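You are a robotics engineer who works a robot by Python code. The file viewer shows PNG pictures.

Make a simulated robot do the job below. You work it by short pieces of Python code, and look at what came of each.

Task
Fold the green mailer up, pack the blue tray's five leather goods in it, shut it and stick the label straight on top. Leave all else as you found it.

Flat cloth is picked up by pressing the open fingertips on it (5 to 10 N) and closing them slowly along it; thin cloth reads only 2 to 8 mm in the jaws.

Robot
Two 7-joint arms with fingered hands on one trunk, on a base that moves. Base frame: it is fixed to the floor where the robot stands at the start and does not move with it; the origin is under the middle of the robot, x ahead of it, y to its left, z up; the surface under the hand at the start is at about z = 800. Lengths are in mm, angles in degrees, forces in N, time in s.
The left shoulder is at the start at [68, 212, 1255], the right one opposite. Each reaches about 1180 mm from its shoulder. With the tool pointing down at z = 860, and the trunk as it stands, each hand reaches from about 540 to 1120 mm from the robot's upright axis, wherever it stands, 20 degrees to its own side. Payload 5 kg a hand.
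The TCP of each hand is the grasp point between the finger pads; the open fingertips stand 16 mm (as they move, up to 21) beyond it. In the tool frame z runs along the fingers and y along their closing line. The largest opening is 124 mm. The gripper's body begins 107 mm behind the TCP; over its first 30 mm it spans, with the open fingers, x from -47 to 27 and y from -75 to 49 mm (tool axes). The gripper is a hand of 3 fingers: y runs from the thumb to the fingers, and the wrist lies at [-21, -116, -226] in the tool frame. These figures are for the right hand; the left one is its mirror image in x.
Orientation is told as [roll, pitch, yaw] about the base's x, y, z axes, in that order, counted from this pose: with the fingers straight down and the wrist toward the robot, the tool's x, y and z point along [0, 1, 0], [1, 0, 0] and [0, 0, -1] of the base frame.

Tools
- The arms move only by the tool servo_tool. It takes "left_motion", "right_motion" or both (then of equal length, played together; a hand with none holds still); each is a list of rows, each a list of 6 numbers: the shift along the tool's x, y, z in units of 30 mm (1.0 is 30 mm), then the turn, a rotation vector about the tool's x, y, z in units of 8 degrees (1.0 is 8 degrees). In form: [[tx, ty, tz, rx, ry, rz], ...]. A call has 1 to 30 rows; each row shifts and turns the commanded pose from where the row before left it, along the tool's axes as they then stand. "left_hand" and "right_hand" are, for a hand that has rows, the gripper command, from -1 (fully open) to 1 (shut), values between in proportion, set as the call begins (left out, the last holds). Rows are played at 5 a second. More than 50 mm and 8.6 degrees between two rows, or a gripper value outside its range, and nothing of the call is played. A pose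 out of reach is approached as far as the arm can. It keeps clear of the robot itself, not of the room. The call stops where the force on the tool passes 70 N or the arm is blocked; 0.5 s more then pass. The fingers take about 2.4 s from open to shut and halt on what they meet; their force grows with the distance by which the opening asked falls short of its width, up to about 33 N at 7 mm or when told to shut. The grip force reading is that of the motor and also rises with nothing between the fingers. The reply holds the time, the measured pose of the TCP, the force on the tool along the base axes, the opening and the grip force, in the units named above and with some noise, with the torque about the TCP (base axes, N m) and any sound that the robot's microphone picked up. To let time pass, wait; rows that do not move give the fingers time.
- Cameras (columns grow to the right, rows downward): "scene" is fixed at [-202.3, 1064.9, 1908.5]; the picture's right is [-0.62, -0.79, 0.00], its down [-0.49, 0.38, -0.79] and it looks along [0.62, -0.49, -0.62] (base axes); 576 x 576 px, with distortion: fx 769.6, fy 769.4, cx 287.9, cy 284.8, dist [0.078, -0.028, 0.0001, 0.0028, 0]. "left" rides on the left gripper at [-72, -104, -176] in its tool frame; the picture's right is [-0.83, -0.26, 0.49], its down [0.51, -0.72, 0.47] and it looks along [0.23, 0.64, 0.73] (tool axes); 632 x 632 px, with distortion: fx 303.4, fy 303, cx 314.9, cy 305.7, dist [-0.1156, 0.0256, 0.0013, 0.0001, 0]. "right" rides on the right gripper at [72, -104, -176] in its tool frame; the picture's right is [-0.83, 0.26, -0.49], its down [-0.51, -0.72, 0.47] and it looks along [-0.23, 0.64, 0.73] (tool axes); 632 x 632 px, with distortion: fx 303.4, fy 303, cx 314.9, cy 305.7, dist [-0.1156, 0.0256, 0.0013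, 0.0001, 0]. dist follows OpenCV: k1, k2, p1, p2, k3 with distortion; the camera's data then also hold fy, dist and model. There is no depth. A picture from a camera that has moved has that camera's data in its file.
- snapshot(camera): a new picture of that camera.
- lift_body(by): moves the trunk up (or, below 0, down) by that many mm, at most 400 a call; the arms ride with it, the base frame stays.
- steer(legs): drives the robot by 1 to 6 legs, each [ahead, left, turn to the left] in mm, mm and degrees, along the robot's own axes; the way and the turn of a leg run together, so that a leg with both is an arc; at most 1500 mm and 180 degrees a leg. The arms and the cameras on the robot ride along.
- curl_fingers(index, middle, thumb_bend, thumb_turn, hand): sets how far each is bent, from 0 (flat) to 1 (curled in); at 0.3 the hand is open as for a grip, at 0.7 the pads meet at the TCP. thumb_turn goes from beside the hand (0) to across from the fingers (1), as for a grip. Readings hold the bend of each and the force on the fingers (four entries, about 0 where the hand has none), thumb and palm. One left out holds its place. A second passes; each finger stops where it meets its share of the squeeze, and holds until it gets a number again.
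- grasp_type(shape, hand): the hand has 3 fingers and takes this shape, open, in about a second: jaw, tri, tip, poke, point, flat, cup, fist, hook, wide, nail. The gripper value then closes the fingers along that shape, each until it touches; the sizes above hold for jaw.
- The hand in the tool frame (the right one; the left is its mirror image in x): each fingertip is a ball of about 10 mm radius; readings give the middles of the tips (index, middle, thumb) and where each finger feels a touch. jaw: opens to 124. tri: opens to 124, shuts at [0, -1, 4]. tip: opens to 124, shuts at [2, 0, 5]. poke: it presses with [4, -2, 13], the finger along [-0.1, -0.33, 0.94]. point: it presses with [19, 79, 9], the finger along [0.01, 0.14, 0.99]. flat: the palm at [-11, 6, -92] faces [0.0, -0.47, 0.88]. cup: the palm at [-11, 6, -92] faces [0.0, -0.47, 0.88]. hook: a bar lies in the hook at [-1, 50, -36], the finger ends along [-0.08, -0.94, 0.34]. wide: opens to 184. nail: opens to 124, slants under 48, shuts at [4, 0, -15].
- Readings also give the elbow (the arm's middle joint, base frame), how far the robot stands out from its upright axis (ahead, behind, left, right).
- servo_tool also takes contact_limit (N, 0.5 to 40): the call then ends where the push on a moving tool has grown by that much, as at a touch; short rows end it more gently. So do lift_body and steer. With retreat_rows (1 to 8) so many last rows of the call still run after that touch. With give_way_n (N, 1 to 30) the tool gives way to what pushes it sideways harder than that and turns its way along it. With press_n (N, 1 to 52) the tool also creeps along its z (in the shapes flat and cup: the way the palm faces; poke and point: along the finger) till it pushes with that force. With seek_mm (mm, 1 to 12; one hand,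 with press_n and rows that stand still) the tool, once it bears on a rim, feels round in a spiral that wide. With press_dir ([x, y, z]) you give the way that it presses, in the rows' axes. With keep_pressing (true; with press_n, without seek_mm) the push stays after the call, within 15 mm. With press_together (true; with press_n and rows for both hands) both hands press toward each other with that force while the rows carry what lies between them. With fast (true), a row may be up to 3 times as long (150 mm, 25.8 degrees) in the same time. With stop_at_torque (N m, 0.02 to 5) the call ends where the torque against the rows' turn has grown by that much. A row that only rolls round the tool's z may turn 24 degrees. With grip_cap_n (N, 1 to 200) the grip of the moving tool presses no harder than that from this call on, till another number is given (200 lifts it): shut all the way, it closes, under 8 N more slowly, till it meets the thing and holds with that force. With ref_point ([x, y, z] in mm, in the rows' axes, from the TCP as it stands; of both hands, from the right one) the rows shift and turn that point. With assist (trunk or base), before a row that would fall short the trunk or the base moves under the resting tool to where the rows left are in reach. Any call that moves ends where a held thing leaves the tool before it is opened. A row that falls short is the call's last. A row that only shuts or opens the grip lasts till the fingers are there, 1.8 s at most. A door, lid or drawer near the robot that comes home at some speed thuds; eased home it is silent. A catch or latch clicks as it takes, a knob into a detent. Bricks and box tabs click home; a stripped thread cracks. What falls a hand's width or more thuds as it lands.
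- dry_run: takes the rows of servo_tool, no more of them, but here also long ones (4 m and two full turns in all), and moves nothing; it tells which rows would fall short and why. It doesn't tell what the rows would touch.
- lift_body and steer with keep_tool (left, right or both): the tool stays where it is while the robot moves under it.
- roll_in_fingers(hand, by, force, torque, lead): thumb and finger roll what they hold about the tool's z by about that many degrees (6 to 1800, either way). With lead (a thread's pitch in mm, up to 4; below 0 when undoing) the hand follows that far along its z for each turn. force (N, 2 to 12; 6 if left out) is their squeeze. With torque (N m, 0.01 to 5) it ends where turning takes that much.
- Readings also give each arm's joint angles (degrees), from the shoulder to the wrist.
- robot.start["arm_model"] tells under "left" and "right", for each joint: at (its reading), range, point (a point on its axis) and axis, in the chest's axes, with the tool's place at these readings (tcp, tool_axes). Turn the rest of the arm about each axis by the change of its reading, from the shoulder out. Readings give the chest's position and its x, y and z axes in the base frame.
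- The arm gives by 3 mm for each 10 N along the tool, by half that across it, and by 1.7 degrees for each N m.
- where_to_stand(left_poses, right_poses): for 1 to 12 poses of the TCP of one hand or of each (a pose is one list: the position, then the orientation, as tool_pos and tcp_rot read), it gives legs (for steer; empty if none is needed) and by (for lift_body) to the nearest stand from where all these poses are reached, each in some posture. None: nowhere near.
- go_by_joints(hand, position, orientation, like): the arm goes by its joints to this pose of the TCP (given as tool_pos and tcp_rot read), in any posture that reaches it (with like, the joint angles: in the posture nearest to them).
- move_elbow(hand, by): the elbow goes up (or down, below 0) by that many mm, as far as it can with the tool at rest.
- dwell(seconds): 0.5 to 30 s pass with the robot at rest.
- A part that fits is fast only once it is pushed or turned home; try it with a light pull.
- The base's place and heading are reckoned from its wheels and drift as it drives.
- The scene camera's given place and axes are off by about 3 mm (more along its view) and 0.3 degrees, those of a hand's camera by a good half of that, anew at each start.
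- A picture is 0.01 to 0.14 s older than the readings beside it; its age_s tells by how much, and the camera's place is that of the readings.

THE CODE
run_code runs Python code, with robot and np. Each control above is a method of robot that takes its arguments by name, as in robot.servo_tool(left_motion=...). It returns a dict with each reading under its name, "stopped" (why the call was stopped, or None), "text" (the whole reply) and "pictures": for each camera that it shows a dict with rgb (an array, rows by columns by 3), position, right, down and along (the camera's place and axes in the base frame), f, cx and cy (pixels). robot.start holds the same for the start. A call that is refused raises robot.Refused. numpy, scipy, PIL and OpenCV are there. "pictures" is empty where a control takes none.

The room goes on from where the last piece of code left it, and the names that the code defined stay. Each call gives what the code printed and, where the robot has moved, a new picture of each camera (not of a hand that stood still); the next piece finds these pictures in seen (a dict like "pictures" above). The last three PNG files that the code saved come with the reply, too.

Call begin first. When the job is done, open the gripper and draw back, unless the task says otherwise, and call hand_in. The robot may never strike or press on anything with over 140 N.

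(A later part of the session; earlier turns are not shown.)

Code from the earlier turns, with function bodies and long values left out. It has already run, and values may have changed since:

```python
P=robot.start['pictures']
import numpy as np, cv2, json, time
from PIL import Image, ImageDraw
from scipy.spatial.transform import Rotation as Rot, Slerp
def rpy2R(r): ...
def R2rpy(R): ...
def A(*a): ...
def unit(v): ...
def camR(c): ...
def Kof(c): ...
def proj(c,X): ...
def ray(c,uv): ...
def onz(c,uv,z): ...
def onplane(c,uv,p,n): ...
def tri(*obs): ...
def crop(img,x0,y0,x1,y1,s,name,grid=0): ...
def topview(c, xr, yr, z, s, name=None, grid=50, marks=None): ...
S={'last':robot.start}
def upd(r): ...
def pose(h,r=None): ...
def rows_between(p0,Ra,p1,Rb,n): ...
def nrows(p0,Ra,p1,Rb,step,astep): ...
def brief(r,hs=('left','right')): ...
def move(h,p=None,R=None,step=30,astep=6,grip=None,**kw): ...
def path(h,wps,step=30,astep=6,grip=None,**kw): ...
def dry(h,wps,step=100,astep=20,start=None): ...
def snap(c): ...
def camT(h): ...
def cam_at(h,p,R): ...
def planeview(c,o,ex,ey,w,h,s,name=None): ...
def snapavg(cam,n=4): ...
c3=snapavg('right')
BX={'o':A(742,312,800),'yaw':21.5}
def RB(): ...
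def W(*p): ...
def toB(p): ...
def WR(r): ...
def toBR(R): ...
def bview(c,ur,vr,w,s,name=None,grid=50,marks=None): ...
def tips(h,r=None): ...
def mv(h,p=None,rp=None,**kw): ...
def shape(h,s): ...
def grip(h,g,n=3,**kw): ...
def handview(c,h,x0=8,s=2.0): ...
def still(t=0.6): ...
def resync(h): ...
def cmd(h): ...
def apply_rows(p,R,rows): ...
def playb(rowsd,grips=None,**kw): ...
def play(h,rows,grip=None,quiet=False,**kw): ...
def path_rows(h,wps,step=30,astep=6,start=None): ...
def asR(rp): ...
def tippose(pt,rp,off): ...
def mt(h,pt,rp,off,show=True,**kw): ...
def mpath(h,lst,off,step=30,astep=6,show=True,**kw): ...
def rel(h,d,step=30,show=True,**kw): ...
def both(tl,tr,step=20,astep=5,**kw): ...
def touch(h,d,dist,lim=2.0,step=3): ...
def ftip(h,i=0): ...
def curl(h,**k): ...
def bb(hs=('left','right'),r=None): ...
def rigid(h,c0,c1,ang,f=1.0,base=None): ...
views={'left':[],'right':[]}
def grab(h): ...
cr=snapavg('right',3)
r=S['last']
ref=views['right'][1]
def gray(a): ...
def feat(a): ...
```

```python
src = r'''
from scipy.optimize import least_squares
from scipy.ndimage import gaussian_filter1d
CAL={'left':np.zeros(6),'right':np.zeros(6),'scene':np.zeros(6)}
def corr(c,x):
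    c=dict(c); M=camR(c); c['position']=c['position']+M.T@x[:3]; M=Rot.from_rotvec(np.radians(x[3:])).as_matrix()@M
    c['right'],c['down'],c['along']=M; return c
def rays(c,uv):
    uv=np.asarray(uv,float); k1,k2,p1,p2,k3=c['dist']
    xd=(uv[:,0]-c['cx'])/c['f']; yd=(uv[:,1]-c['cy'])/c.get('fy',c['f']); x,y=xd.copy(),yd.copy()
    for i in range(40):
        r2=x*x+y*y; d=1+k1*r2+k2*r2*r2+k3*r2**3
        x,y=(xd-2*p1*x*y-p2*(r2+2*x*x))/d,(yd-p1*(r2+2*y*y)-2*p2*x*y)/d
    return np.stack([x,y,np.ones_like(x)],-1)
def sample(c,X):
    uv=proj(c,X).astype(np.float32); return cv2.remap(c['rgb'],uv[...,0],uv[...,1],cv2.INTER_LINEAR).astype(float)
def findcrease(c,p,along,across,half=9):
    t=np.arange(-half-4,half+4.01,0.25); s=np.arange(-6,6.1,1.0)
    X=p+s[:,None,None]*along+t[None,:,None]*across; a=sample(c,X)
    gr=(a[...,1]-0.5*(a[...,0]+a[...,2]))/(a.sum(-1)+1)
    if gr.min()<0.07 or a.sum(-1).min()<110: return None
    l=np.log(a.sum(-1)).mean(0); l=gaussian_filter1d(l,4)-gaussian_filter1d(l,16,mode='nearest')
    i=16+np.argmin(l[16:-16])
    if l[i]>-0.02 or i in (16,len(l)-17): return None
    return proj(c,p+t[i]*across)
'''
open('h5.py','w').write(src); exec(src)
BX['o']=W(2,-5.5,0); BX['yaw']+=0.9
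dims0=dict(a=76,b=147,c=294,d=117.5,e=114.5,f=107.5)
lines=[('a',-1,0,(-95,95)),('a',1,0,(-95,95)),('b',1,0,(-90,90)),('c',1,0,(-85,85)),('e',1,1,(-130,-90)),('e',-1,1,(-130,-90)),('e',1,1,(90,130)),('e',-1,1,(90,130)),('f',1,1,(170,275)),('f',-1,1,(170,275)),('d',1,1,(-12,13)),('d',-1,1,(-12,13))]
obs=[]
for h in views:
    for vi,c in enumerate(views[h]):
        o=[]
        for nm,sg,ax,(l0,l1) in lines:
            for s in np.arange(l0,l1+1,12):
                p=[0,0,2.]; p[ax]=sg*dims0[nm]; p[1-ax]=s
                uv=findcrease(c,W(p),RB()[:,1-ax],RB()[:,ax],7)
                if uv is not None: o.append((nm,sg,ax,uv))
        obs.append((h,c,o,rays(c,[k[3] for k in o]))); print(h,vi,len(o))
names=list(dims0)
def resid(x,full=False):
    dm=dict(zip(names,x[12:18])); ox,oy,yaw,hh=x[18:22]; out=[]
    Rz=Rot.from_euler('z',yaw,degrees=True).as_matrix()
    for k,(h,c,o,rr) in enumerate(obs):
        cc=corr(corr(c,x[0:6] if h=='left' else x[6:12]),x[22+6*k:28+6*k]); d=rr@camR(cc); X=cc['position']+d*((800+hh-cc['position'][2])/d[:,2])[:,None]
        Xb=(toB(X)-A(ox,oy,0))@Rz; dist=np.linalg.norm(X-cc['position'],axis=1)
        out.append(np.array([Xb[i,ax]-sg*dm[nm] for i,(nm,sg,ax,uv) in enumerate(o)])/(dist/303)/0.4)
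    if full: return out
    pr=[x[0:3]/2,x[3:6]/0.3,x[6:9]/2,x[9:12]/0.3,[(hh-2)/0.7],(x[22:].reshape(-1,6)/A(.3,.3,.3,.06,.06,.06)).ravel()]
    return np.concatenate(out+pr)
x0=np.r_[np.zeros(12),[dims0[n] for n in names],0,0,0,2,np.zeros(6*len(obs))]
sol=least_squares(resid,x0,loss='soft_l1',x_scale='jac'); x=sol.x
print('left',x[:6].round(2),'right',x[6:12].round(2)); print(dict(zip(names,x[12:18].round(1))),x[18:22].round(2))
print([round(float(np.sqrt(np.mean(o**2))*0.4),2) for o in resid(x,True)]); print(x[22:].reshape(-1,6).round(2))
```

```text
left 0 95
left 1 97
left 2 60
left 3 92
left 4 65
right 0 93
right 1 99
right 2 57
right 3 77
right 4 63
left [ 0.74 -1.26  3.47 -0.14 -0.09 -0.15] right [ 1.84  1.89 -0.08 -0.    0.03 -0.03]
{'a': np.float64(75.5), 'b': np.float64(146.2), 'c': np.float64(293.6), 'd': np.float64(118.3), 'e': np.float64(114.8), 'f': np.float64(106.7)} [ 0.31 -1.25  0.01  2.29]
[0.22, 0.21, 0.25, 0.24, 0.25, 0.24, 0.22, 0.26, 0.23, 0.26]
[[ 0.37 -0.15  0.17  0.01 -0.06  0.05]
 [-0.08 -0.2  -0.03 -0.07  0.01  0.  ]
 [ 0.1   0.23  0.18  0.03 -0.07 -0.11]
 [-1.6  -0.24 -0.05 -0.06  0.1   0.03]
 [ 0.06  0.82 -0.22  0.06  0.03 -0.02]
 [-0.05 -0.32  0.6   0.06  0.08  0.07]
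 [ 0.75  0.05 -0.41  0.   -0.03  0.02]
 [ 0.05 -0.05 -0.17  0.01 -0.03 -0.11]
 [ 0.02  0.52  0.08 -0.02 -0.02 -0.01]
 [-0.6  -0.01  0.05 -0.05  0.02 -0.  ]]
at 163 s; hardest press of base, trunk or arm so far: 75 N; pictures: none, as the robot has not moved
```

```python
CAL['left']=x[:6].copy(); CAL['right']=x[6:12].copy(); BX['o']=W(x[18],x[19],0); BX['yaw']+=x[20]; print(BX)
src = r'''
def snapavg(cam,n=3):
    cs=[snap(cam) for i in range(n)]; c=dict(cs[-1])
    c['rgb']=np.clip(np.mean([k['rgb'].astype(float) for k in cs],0)+.5,0,255).astype(np.uint8)
    for k in ('position','right','down','along'): c[k]=np.mean([q[k] for q in cs],0)
    return corr(c,CAL[cam])
TH=2.3
def rotabout(p,ax,deg):
    T=np.eye(4); R=Rot.from_rotvec(unit(ax)*np.radians(deg)).as_matrix(); T[:3,:3]=R; T[:3,3]=A(p)-R@A(p); return T
PAN={'base':(None,None,None,[(-75.5,-118.3),(-75.5,118.3),(75.5,118.3),(75.5,-118.3)]),
 'F':('base',(-75.5,0),(0,1,0),[(-75.5,-114.8),(-146.5,-114.8),(-146.5,-10.5),(-139,-7.5),(-136,0),(-139,7.5),(-146.5,10.5),(-146.5,114.8),(-75.5,114.8)]),
 'K':('base',(75.5,0),(0,-1,0),[(75.5,-114.8),(146.2,-114.8),(146.2,114.8),(75.5,114.8)]),
 'lid':('K',(146.2,0),(0,-1,0),[(146.2,-106.7),(293.6,-106.7),(293.6,106.7),(146.2,106.7)]),
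 'tuck':('lid',(293.6,0),(0,-1,0),[(293.6,-101.5),(338,-101.5),(352,-96),(358,-82),(358,82),(352,96),(338,101.5),(293.6,101.5)])}
for s_,n_ in ((1,'L'),(-1,'R')):
    m=lambda P_:[(u,s_*v) for u,v in P_]
    PAN['eF'+n_]=('F',(0,s_*114.8),(s_,0,0),m([(-78,114.8),(-78,180),(-84,186),(-126,186),(-140,163),(-144,114.8)]))
    PAN['eK'+n_]=('K',(0,s_*114.8),(s_,0,0),m([(78,114.8),(78,180),(84,186),(126,186),(140,163),(144,114.8)]))
    PAN['S'+n_]=('base',(0,s_*118.3),(s_,0,0),m([(-76,118.3),(-76,189),(76,189),(76,118.3)]))
    PAN['r'+n_]=('S'+n_,(0,s_*189),(s_,0,0),m([(-73,189),(-73,196),(73,196),(73,189)]))
    PAN['I'+n_]=('r'+n_,(0,s_*196),(s_,0,0),m([(-73,196),(-70,265),(-52,265),(-52,268),(-28,268),(-28,265),(28,265),(28,268),(52,268),(52,265),(70,265),(73,196)]))
    PAN['w'+n_]=('lid',(0,s_*106.7),(s_,0,0),m([(149,106.7),(152,120),(163,135),(185,153),(211,168),(266,168),(287,106.7)]))
ANG={k:0. for k in PAN}
def Tof(n,ang):
    par,p,ax,_=PAN[n]
    if par is None: return np.eye(4)
    return Tof(par,ang)@rotabout((p[0],p[1],TH/2),ax,ang.get(n,0))
def ppt(n,u,v,w=TH/2,ang=None):
    return (Tof(n,ang or ANG)@A(u,v,w,1))[:3]
def poly(n,ang=None,w=TH/2):
    T=Tof(n,ang or ANG); return np.array([(T@A(u,v,w,1))[:3] for u,v in PAN[n][3]])
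def overlay(c,name,ang=None,box=None,s=2,only=None,pts=None,grid=20):
    H,Wd=c['rgb'].shape[:2]; x0,y0,x1,y1=box or (0,0,Wd,H)
    crop(c,x0,y0,x1,y1,s,name,grid=grid); im=Image.open(name); d=ImageDraw.Draw(im)
    for n in (only or PAN):
        P_=poly(n,ang); P_=np.vstack([P_,P_[:1]])
        for a,b in zip(P_[:-1],P_[1:]):
            k=max(2,int(np.linalg.norm(b-a)/4)); uv=proj(c,BX['o']+np.linspace(a,b,k)@RB().T)
            for q in uv:
                if q[0]>-999: X,Y=(q[0]-x0+.5)*s,(q[1]-y0+.5)*s; d.rectangle([X-.6,Y-.6,X+.6,Y+.6],fill=(255,60,60))
    for p in (pts if pts is not None else []):
        q=proj(c,W(p)); X,Y=(q[0]-x0+.5)*s,(q[1]-y0+.5)*s; d.ellipse([X-3,Y-3,X+3,Y+3],outline=(0,255,255))
    im.save(name); return im
'''
open('h6.py','w').write(src); exec(src)
mk=[np.vstack([poly(n),poly(n)[:1]]) for n in PAN]
bview(corr(views['right'][1],CAL['right']),(-170,380),(-280,280),2.3,2.4,'a.png',marks=mk,grid=0)
bview(corr(views['left'][2],CAL['left']),(-170,200),(-280,280),2.3,2.8,'b.png',grid=10)
```

```text
{'o': array([645.60285116, 341.82771992, 800.        ]), 'yaw': np.float64(17.513527038537116)}
at 163 s; hardest press of base, trunk or arm so far: 75 N; pictures: a.png, b.png
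```

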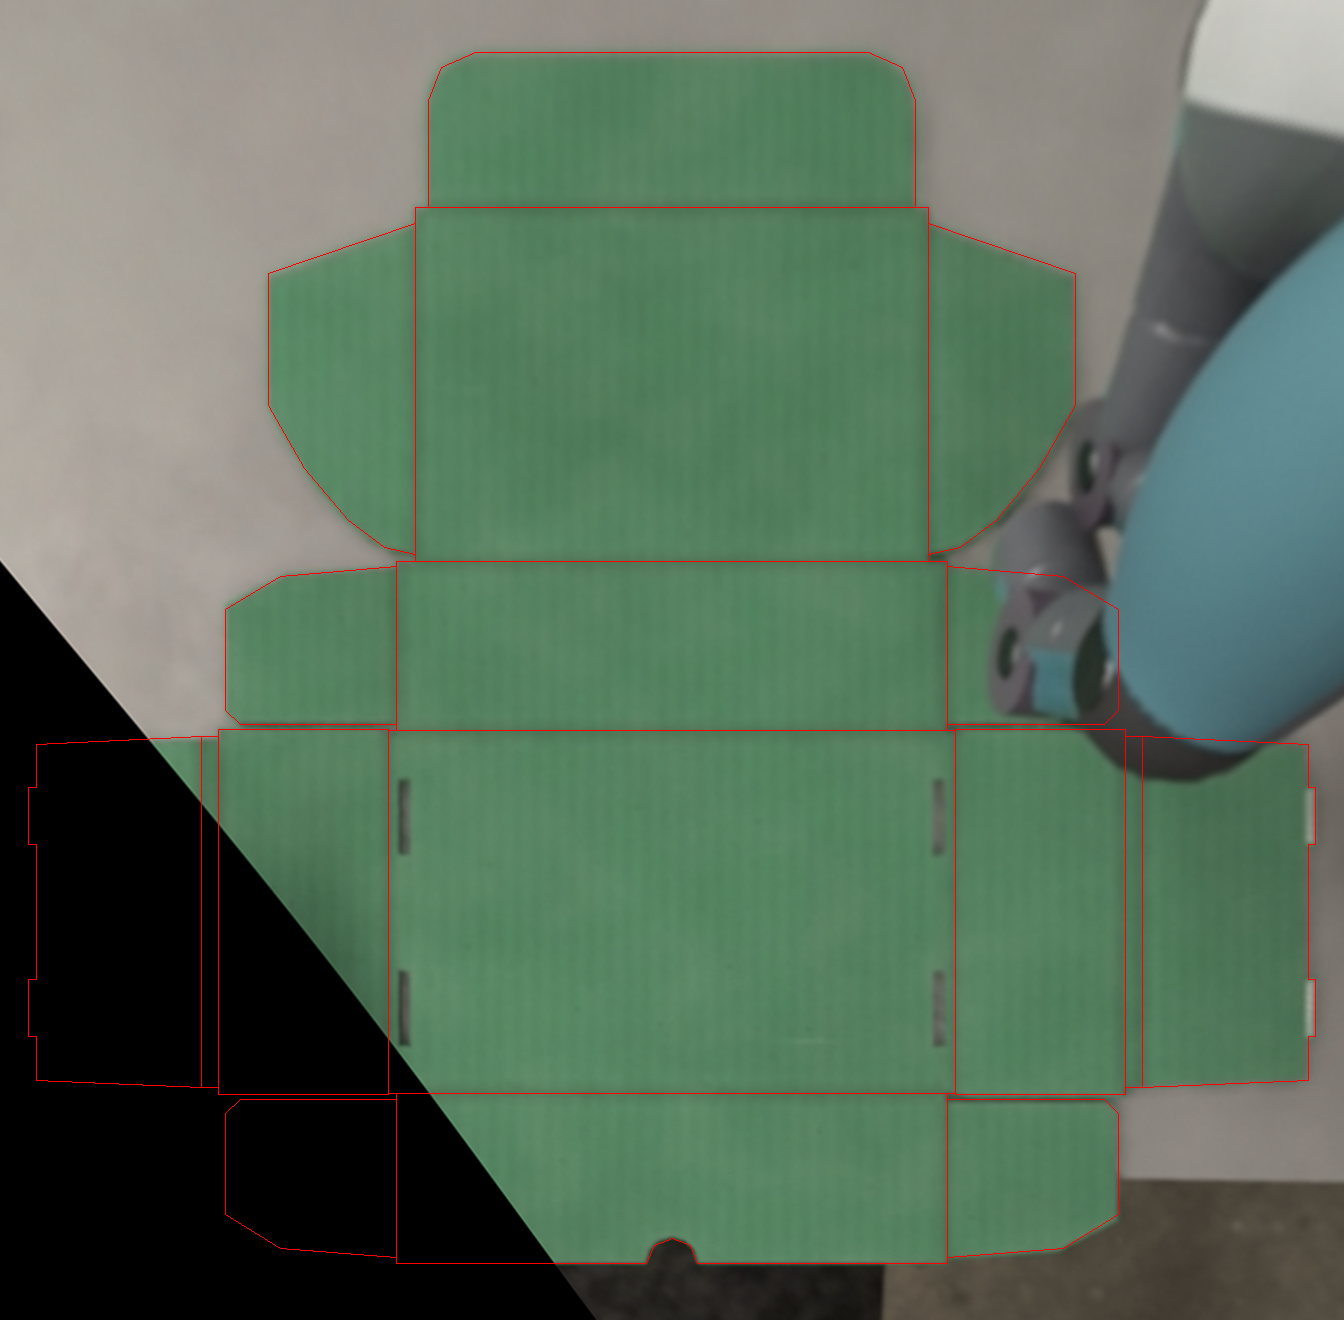

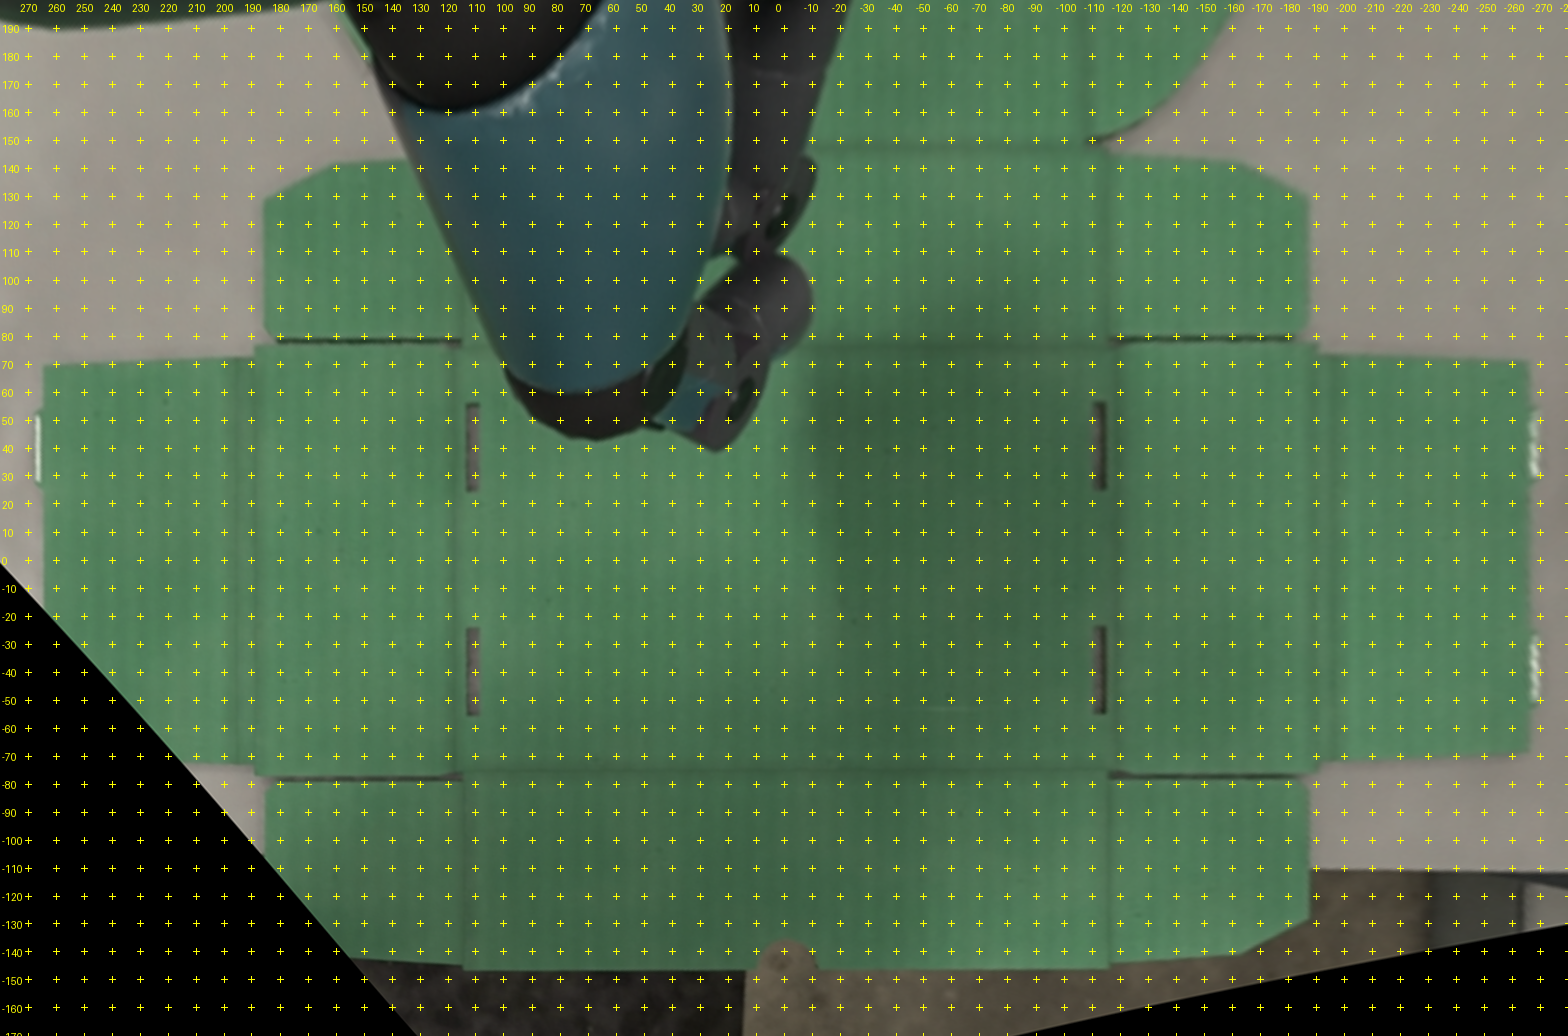

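```python
mv('left',(-100,260,200),[0,0,0])
mv('left',(-100,260,220),[0,0,60]); ca=snapavg('left')
mv('left',(-200,200,260),[0,10,75]); cb=snapavg('left'); r=S['last']; print(toB(r['left_elbow']),r['left_joint angles'])
crop(ca,0,0,632,632,1.6,'a.png',grid=50); crop(cb,0,0,632,632,1.6,'b.png',grid=50)
mv('left',(-100,260,200),[0,0,0])
```

```text
L [-101.4  261.3  200. ] [-0.4 -0.2  0.1] F [-0.5  0.4 -1.5] tips [[-107.4, 253.9, 269.6], [-109.2, 275.8, 269.8], [-81.3, 235.7, 223.0]] gap 0.0 ff [0.0, 0.0, 0.0, 0.1, 0.0, 0.0]
L [-100.2  260.   220.2] [-0.2  0.2 60.2] F [ 0.7 -0.2  0.2] tips [[-96.3, 251.4, 289.8], [-116.2, 260.7, 290.1], [-67.9, 264.7, 243.0]] gap 0.0 ff [0.0, 0.0, 0.1, 0.1, 0.0, 0.0]
L [-201.2  200.7  260. ] [-0.2  9.9 75. ] F [0.4 0.3 0.3] tips [[-192.2, 204.8, 329.6], [-213.8, 208.8, 330.1], [-170.2, 217.0, 279.1]] gap 0.0 ff [0.1, 0.1, 0.0, 0.0, 0.0, 0.0]
[-357.52710594  562.7489582   498.4       ] [124.8, 57.4, -93.0, 136.1, 84.2, -114.0, 152.1]
L [-99.8 261.1 199.8] [-0.2 -0.2  0.2] F [ 0.4 -0.2  0.3] tips [[-105.8, 253.4, 269.4], [-107.6, 275.3, 269.6], [-79.7, 235.4, 222.8]] gap 0.0 ff [0.1, 0.1, 0.0, 0.0, 0.0, 0.0]
at 172 s; hardest press of base, trunk or arm so far: 75 N; pictures: scene, left, a.png, b.png
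```

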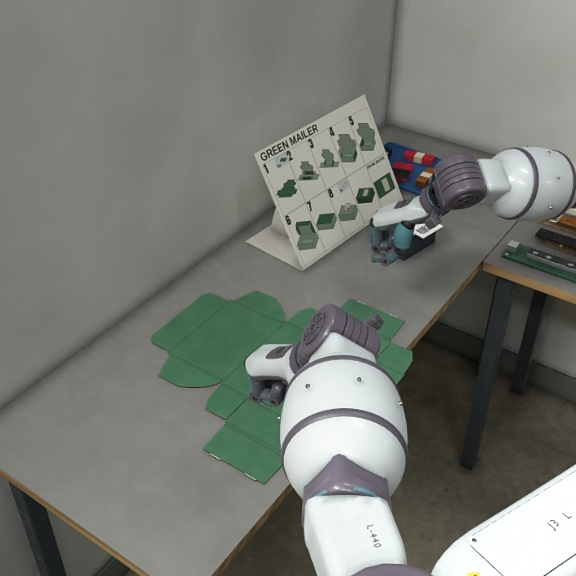

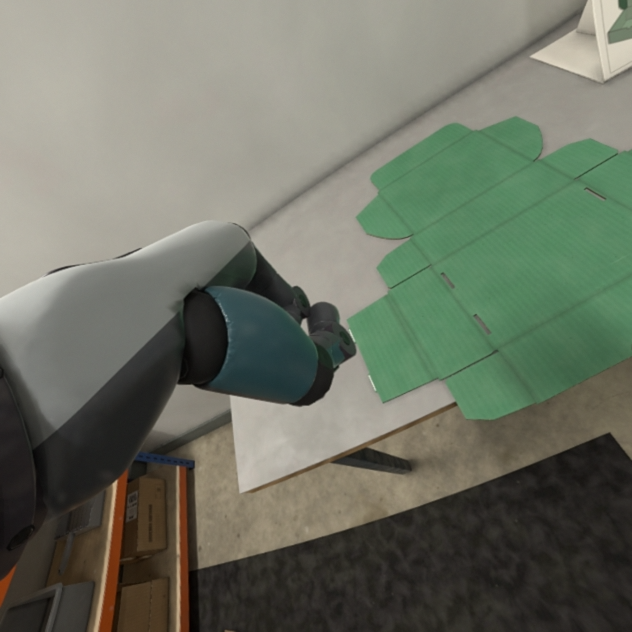

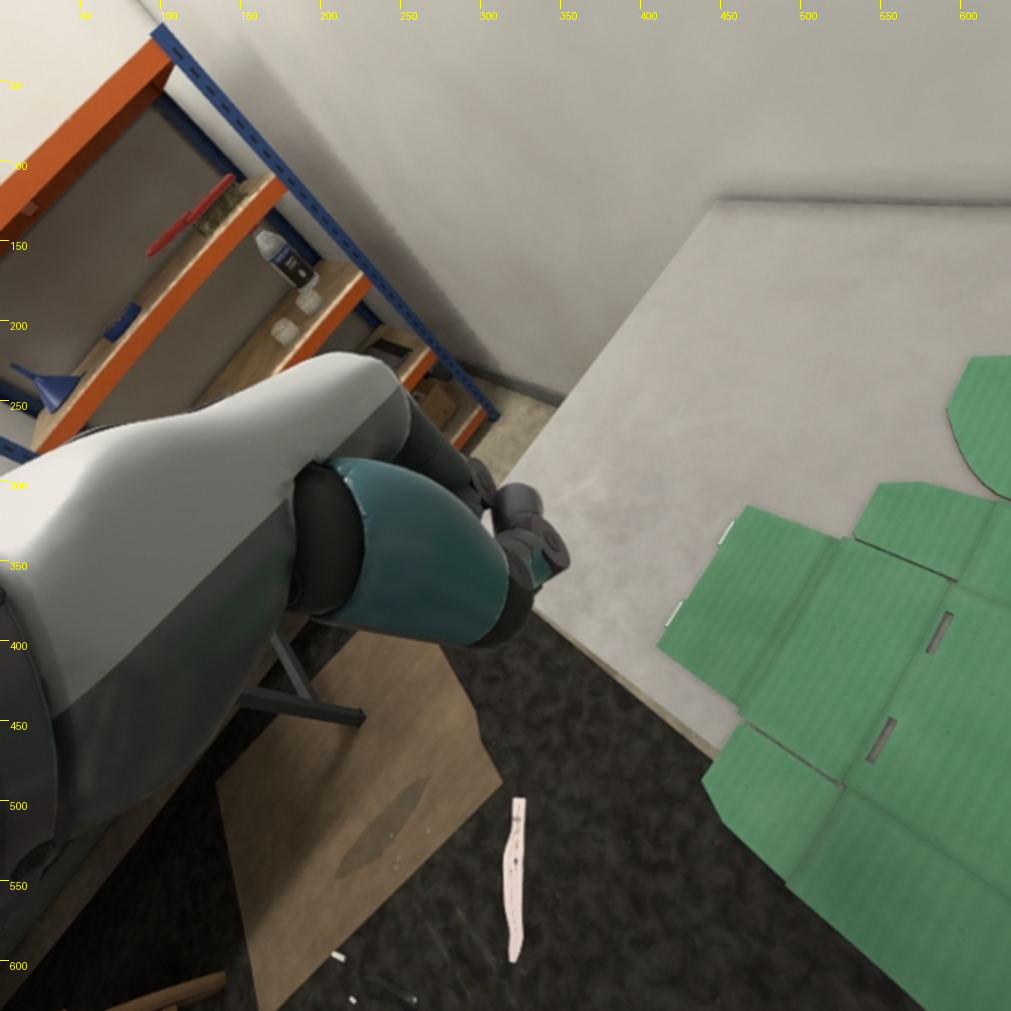

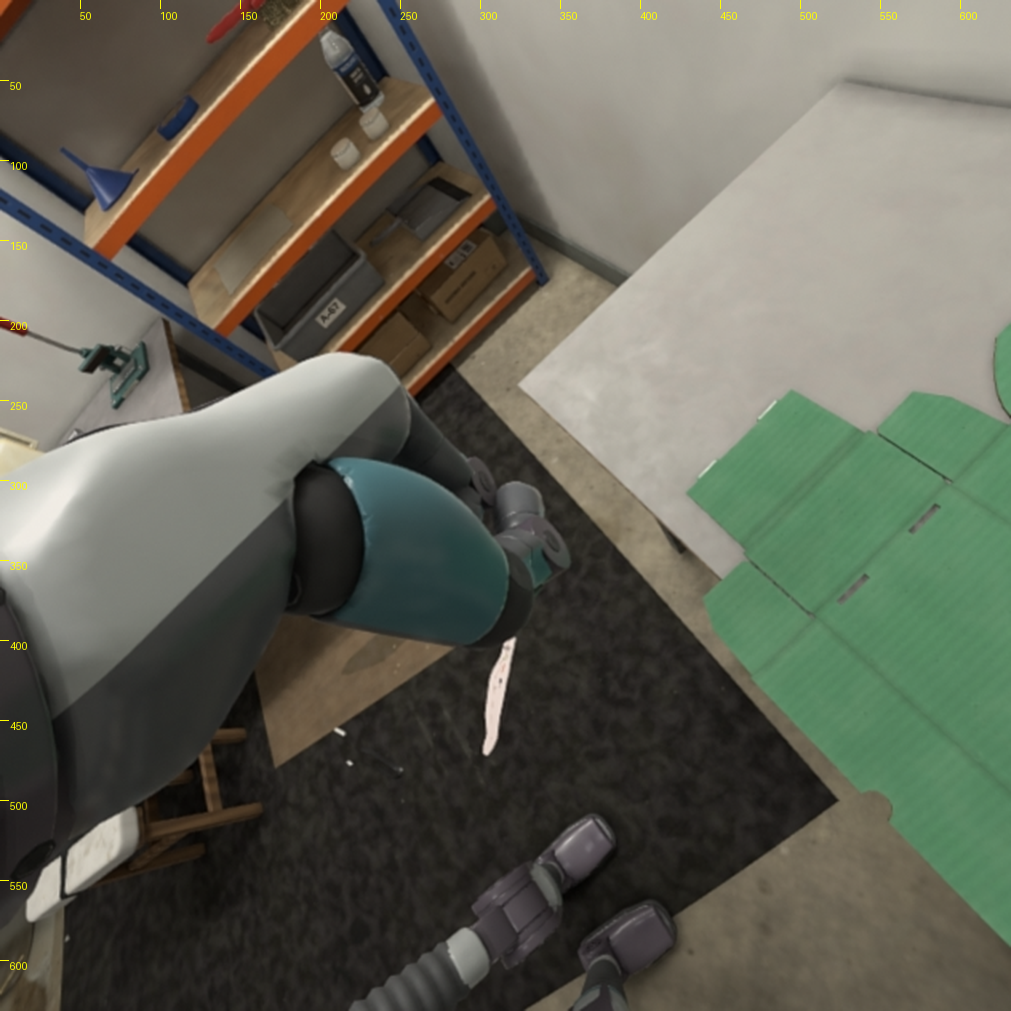

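```python
r=upd(robot.move_elbow(hand='left',by=-250)); print(toB(r['left_elbow']),r['left_joint angles'],r['stopped']); resync('left')
shape('right','jaw'); grip('right',-0.6,6); print(S['last']['right_fingertips'])
mv('right',(0,-230,60),[0,0,0]); print(toB(S['last']['right_elbow']))
mv('right',(0,-230,24),[0,-1,0]); print(toB(S['last']['right_elbow']))
r=play('right',[[0]*6]*8,quiet=True,press_n=8,keep_pressing=True); bb('right'); print(r['text'][-600:])
shape('left','flat'); print(S['last']['left_fingertips'])
off=ftip('left',1)
for rp in ([0,-25,-35],[0,-30,-45]):
    dry('left',[tippose((-200,60,150),rp,off),tippose((-190,45,-14),rp,off),tippose((-128,45,-14),rp,off),tippose((-50,45,50),rp,off)])
```

```text
[-486.18459166  582.37576047  238.8       ] [53.5, 57.9, -20.1, 131.8, 46.3, -91.4, 45.8] None
[[9.2, 58.3, 4.8], [-15.4, 58.6, 5.3], [0.6, -59.9, 3.8]]
R [   1.7 -229.4   61.2] [-0.2  0.4  0.2] F [0.3 0.3 0.5] tips [[59.9, -220.0, 56.0], [60.3, -244.6, 55.5], [-58.3, -229.0, 57.8]] gap 100.3 ff [0.0, 0.1, 0.0, 0.0, 0.0, 0.1]
[-403.87217213 -579.0305016   234.1       ]
R [   0.6 -228.7   24.7] [-0.  -0.8 -0. ] F [ 0.3 -0.6  0. ] tips [[59.0, -219.5, 20.7], [59.3, -244.1, 20.2], [-59.2, -228.1, 20.1]] gap 100.3 ff [0.0, 0.0, 0.0, 0.0, 0.0, 0.0]
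[-414.37161049 -579.07285903  217.7       ]
R [  -0.  -230.7   18.7] [ 0.1 -0.9 -0. ] F [ 0.1 -0.4  7.9] tips [[58.3, -221.5, 14.8], [58.6, -246.1, 14.3], [-59.9, -230.1, 14.0]] gap 100.2 ff [0.1, 4.2, 0.1, 0.0, 4.4, 0.0]
 58.3, 4.8], [-15.4, 58.6, 5.3], [0.6, -59.9, 3.8]]
right_touch: [-, [-13.1, 59.8, 15.9], [4.3, -67.9, 13.7]]
right_joint angles: [68.3, 47.8, -56.7, 111.4, 30.0, -72.4, 54.8]
right_elbow: [422.0, -332.7, 1012.2]
right joints allow a turn about the tool's z of: [60.0, -220.0]
trunk travel left (down, up): [-448.0, 115.0]
robot x, y, heading: [-36.0, 98.3, 16.1]
stands out: [816.0, 260.0, 707.0, 639.0]
chest position: [13.4, 114.5, 1264.0]
chest axes: [[0.8641, 0.2529, -0.4352], [-0.281, 0.9597, -0.0002], [0.4176, 0.1224, 0.9004]]
hardest press of base, trunk or arm so far: 75 N
stops so far: 1
[[-17.1, 117.4, -27.9], [14.8, 122.7, -15.3], [-52.9, 69.1, -58.5]]
8 rows: left hand would fall short: row 2, 3, 4, 5 (row 2: joint 4 at its end (1 is at the shoulder); short by 77.0 mm and 12.0 degrees; another posture of the arm reaches the last pose; with assist the robot looks for a place from which the rows are in reach)
left fingertips at the last pose, as now bent (base frame): [[564.0, 342.0, 858.0], [583.0, 370.0, 849.0], [499.0, 325.0, 866.0]]
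8 rows: left hand would fall short: row 2, 3 (row 2: joint 4 at its end (1 is at the shoulder); short by 48.0 mm and 10.0 degrees; another posture of the arm reaches the last pose; with assist the robot looks for a place from which the rows are in reach)
left fingertips at the last pose, as now bent (base frame): [[559.0, 346.0, 858.0], [583.0, 370.0, 849.0], [491.0, 341.0, 861.0]]
at 184 s; hardest press of base, trunk or arm so far: 75 N; pictures: scene, right, left
```

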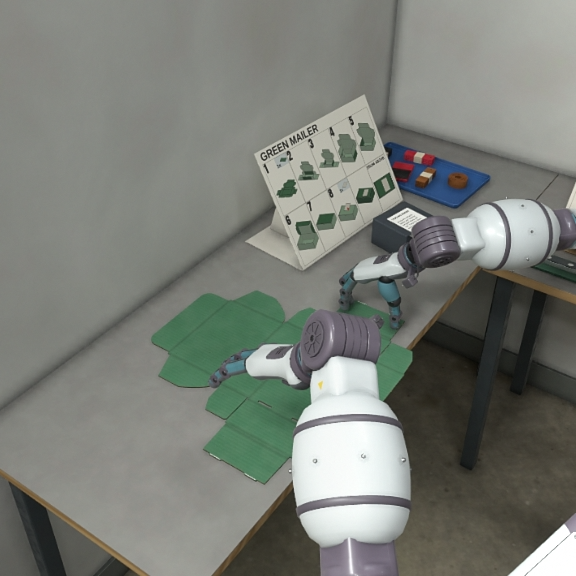

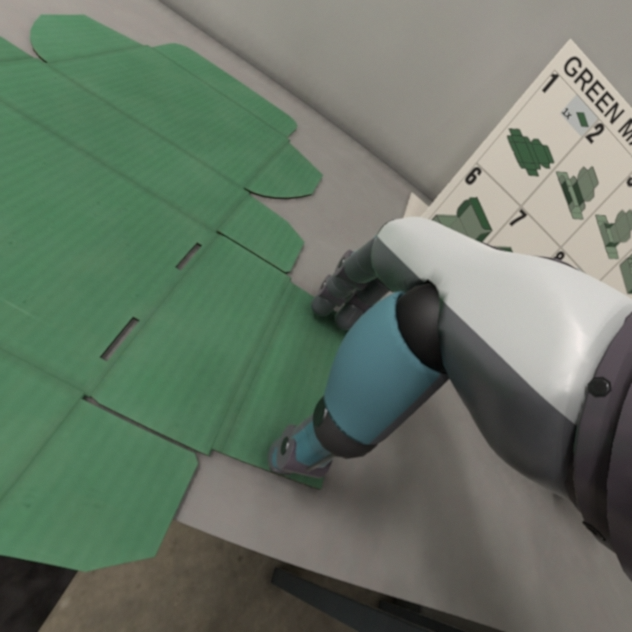

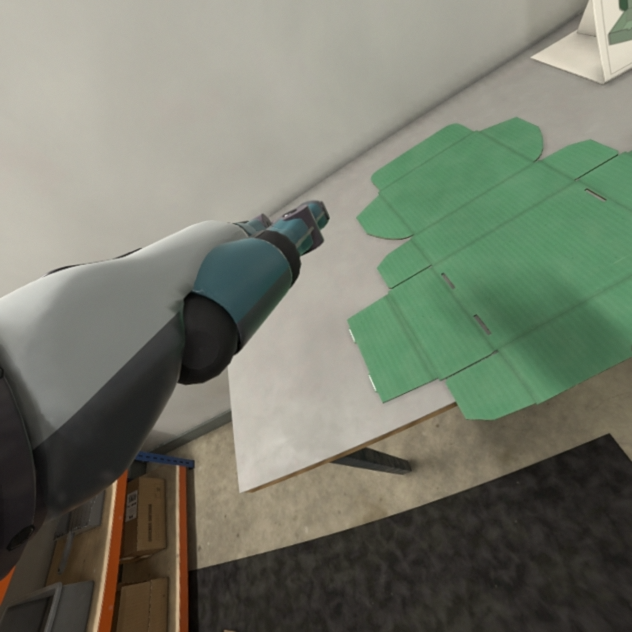

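```python
src = r'''
def edgescore(c,ang,names,off=1.3):
    img=c.setdefault('_f',None)
    if img is None:
        a=c['rgb'].astype(np.float32)+8; l=np.log(a.sum(-1)); g=(a[...,1]-0.5*(a[...,0]+a[...,2]))/a.sum(-1)
        img=c['_f']=cv2.GaussianBlur(np.dstack([l*0.5,g*3]),(0,0),0.7)
    tot=0
    for n in names:
        P_=poly(n,ang); segs=list(zip(P_[:-1],P_[1:])); pts=[]; ds=[]
        for a,b in segs:
            k=max(1,int(np.linalg.norm(b-a)/3)); t=(np.arange(k)+.5)/k; pts.append(a+t[:,None]*(b-a)); ds.append(np.tile(unit(b-a),(k,1)))
        pts=np.vstack(pts); ds=np.vstack(ds); uv=proj(c,BX['o']+pts@RB().T); uv2=proj(c,BX['o']+(pts+ds)@RB().T)
        t=uv2-uv; t/=np.linalg.norm(t,axis=1,keepdims=True)+1e-9; nn=np.stack([-t[:,1],t[:,0]],-1)
        f=lambda q: cv2.remap(img,q[None,:,0].astype(np.float32),q[None,:,1].astype(np.float32),cv2.INTER_LINEAR,borderMode=cv2.BORDER_REPLICATE)[0]
        ok=(uv>3).all(1)&(uv<img.shape[0]-4).all(1)
        d=np.linalg.norm(f(uv+off*nn)-f(uv-off*nn),axis=1)-np.linalg.norm(f(uv+off*t)-f(uv-off*t),axis=1)
        tot+=(np.sqrt(np.clip(d,0,0.25))*ok).sum()
    return tot
def fitang(cs,n,lo,hi,names=None,step=1.0,setit=True):
    if isinstance(cs,dict): cs=[cs]
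    a=dict(ANG); xs=np.arange(lo,hi+.01,step); sc=[]
    for v in xs:
        a[n]=v; sc.append(sum(edgescore(c,a,names or [n]) for c in cs))
    sc=np.array(sc); i=np.argmax(sc)
    if setit: ANG[n]=float(xs[i])
    return float(xs[i]),round(float(sc[i]),1),round(float(np.median(sc)),1)
def wallpt(hinge,sign,th,s,off=12.0):
    # panel that lies flat along sign*axis; returns (horizontal, height) of a ball centre on its outer face
    t=np.radians(th); return hinge+sign*(s*np.cos(t)+off*np.sin(t)), TH/2+s*np.sin(t)-off*np.cos(t)
def elb():
    r=S['last']; print('elbows',toB(r['left_elbow']).round(),toB(r['right_elbow']).round())
'''
open('h7.py','w').write(src); exec(src)
rpF=[0,-25,-35]; off=ftip('left',1)
def fpt(th,s=50,v=45): u,w=wallpt(-75.5,-1,th,s); return (u,v,w)
mpath('left',[((-110,90,110),rpF),((-175,50,40),rpF),((-175,45,-22),rpF)],off); elb()
mpath('left',[((-127,45,-22),rpF)],off,step=10,contact_limit=4)
if not S['last']['stopped']:
    for th in (0,15,30,45):
        mpath('left',[(fpt(th),rpF)],off,step=5)
    cr=snapavg('right'); print(fitang(cr,'F',0,90,['F','eFR'])); overlay(cr,'a.png',only=['F','eFR','eFL','base'])
```

```text
L [-272.3   93.1  -87.2] [  0.1 -25.  -35.3] F [0.  1.4 0.9] tips [[-204.2, 25.3, -10.3], [-174.8, 43.0, -10.2], [-271.2, 28.3, -5.2]] gap 0.0 ff [0.1, 0.0, 0.0, 0.0, 0.1, 0.1]
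elbows [-740.  526.  132.] [-416. -576.  212.]
L [-224.4   92.7  -87.8] [  0.1 -25.  -35.3] F [ 1.5 -0.7 -0.8] tips [[-156.3, 24.9, -10.9], [-126.9, 42.6, -10.8], [-223.4, 27.9, -5.8]] gap 0.0 ff [0.0, 0.6, 0.0, 0.1, 0.1, 0.0]
L [-222.4   91.8  -76.9] [  0.1 -25.  -35.3] F [-1.1 -0.1 -1.2] tips [[-154.3, 24.1, 0.0], [-124.9, 41.7, 0.1], [-221.3, 27.0, 5.1]] gap 0.0 ff [0.1, 1.0, 0.1, 0.0, 0.0, 0.0]
L [-222.3   93.6  -63.2] [  0.2 -25.  -35.3] F [ 0.7  0.4 -1.1] tips [[-154.2, 25.8, 13.7], [-124.9, 43.5, 13.8], [-221.3, 28.7, 18.7]] gap 0.0 ff [0.0, 0.8, 0.1, 0.1, 0.1, 0.0]
L [-221.    93.7  -50.4] [  0.1 -24.9 -35.3] F [ 0.1  0.7 -1.1] tips [[-152.8, 25.9, 26.4], [-124.1, 43.3, 24.2], [-219.9, 28.8, 31.5]] gap 0.0 ff [0.1, 0.8, 0.1, 0.1, 0.0, 0.0]
L [-214.9   92.9  -36.6] [  0.2 -25.  -35.3] F [-1.1 -0.7 -0.9] tips [[-146.8, 25.0, 40.3], [-116.2, 41.7, 44.8], [-213.9, 27.9, 45.3]] gap 0.0 ff [0.0, 1.1, 0.0, 0.0, 0.0, 0.0]
(84.0, 10.7, 2.5)
at 194 s; hardest press of base, trunk or arm so far: 75 N; pictures: scene, left, a.png
```

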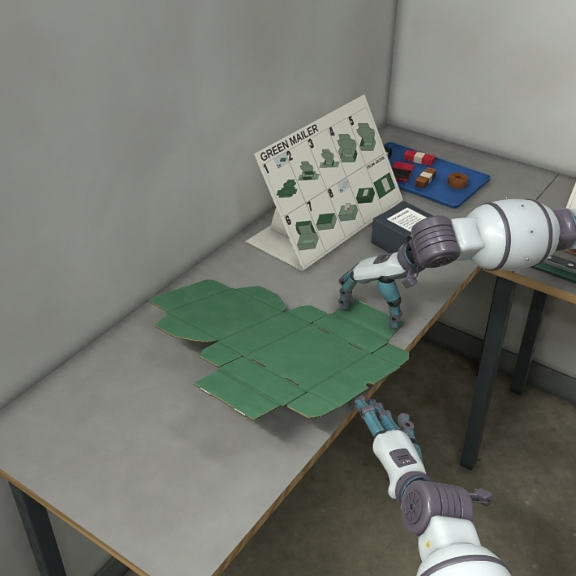

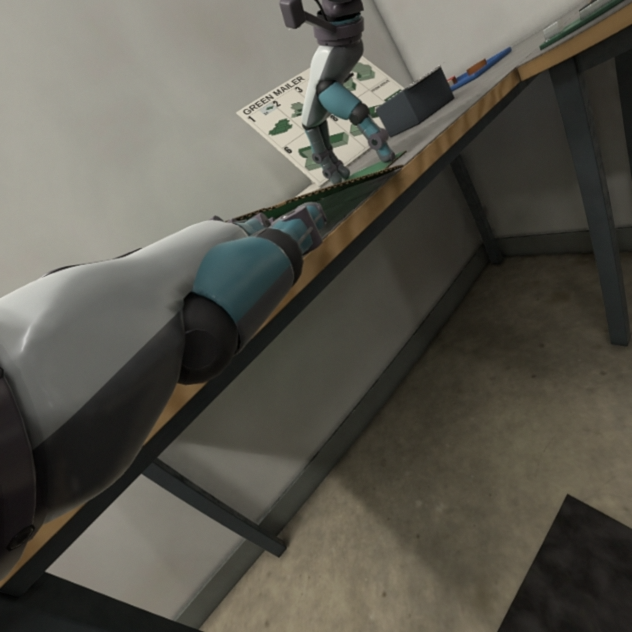

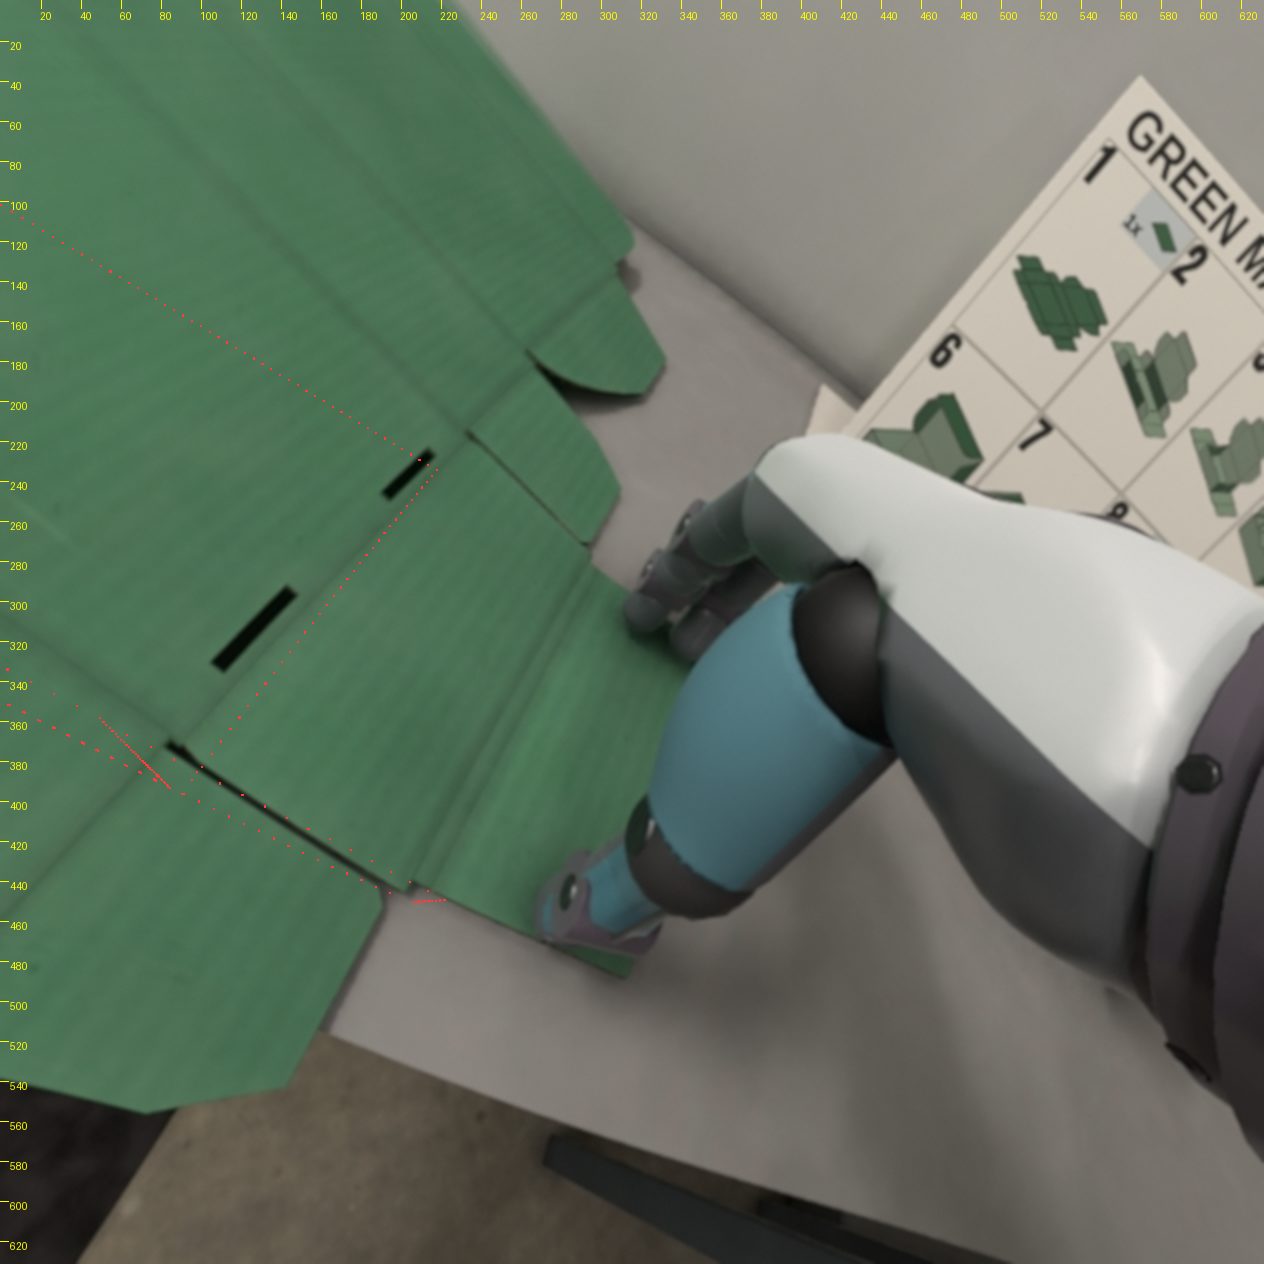

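```python
off=ftip('left',1); print(off)
mpath('left',[((-127,43,10),rpF),((-127,43,-22),rpF)],off,step=6)
rel('right',(0,0,50))
mv('right',(5,-10,75),[0,0,75]); elb()
cr=snapavg('right'); ANG['F']=0; overlay(cr,'a.png')
```

```text
[ 15.4 134.2 -27.2]
L [-228.3   92.6 -102.9] [  0.1 -25.1 -35.3] F [ 1.1 -0.2  0.6] tips [[-160.3, 24.9, -25.8], [-130.4, 42.6, -26.4], [-227.4, 27.8, -20.8]] gap 0.0 ff [0.0, 0.0, 0.1, 0.1, 0.1, 0.1]
R [  -0.8 -230.6   66. ] [-0.  -1.   0.2] F [-0.1 -0.4 -0.6] tips [[57.5, -221.2, 62.2], [58.5, -246.1, 63.1], [-60.7, -231.3, 62.3]] gap 97.9 ff [0.0, 0.0, 0.0, 0.1, 0.0, 0.0]
R [ 4.8 -7.9 69.9] [-0.2  0.1 75. ] F [ 0.3 -0.7  0.1] tips [[11.1, 50.7, 65.0], [35.3, 45.2, 66.0], [-10.2, -65.9, 67.3]] gap 97.9 ff [0.0, 0.0, 0.0, 0.1, 0.0, 0.0]
elbows [-702.  520.  115.] [-288. -464.  246.]
at 202 s; hardest press of base, trunk or arm so far: 75 N; pictures: scene, right, left, a.png
```

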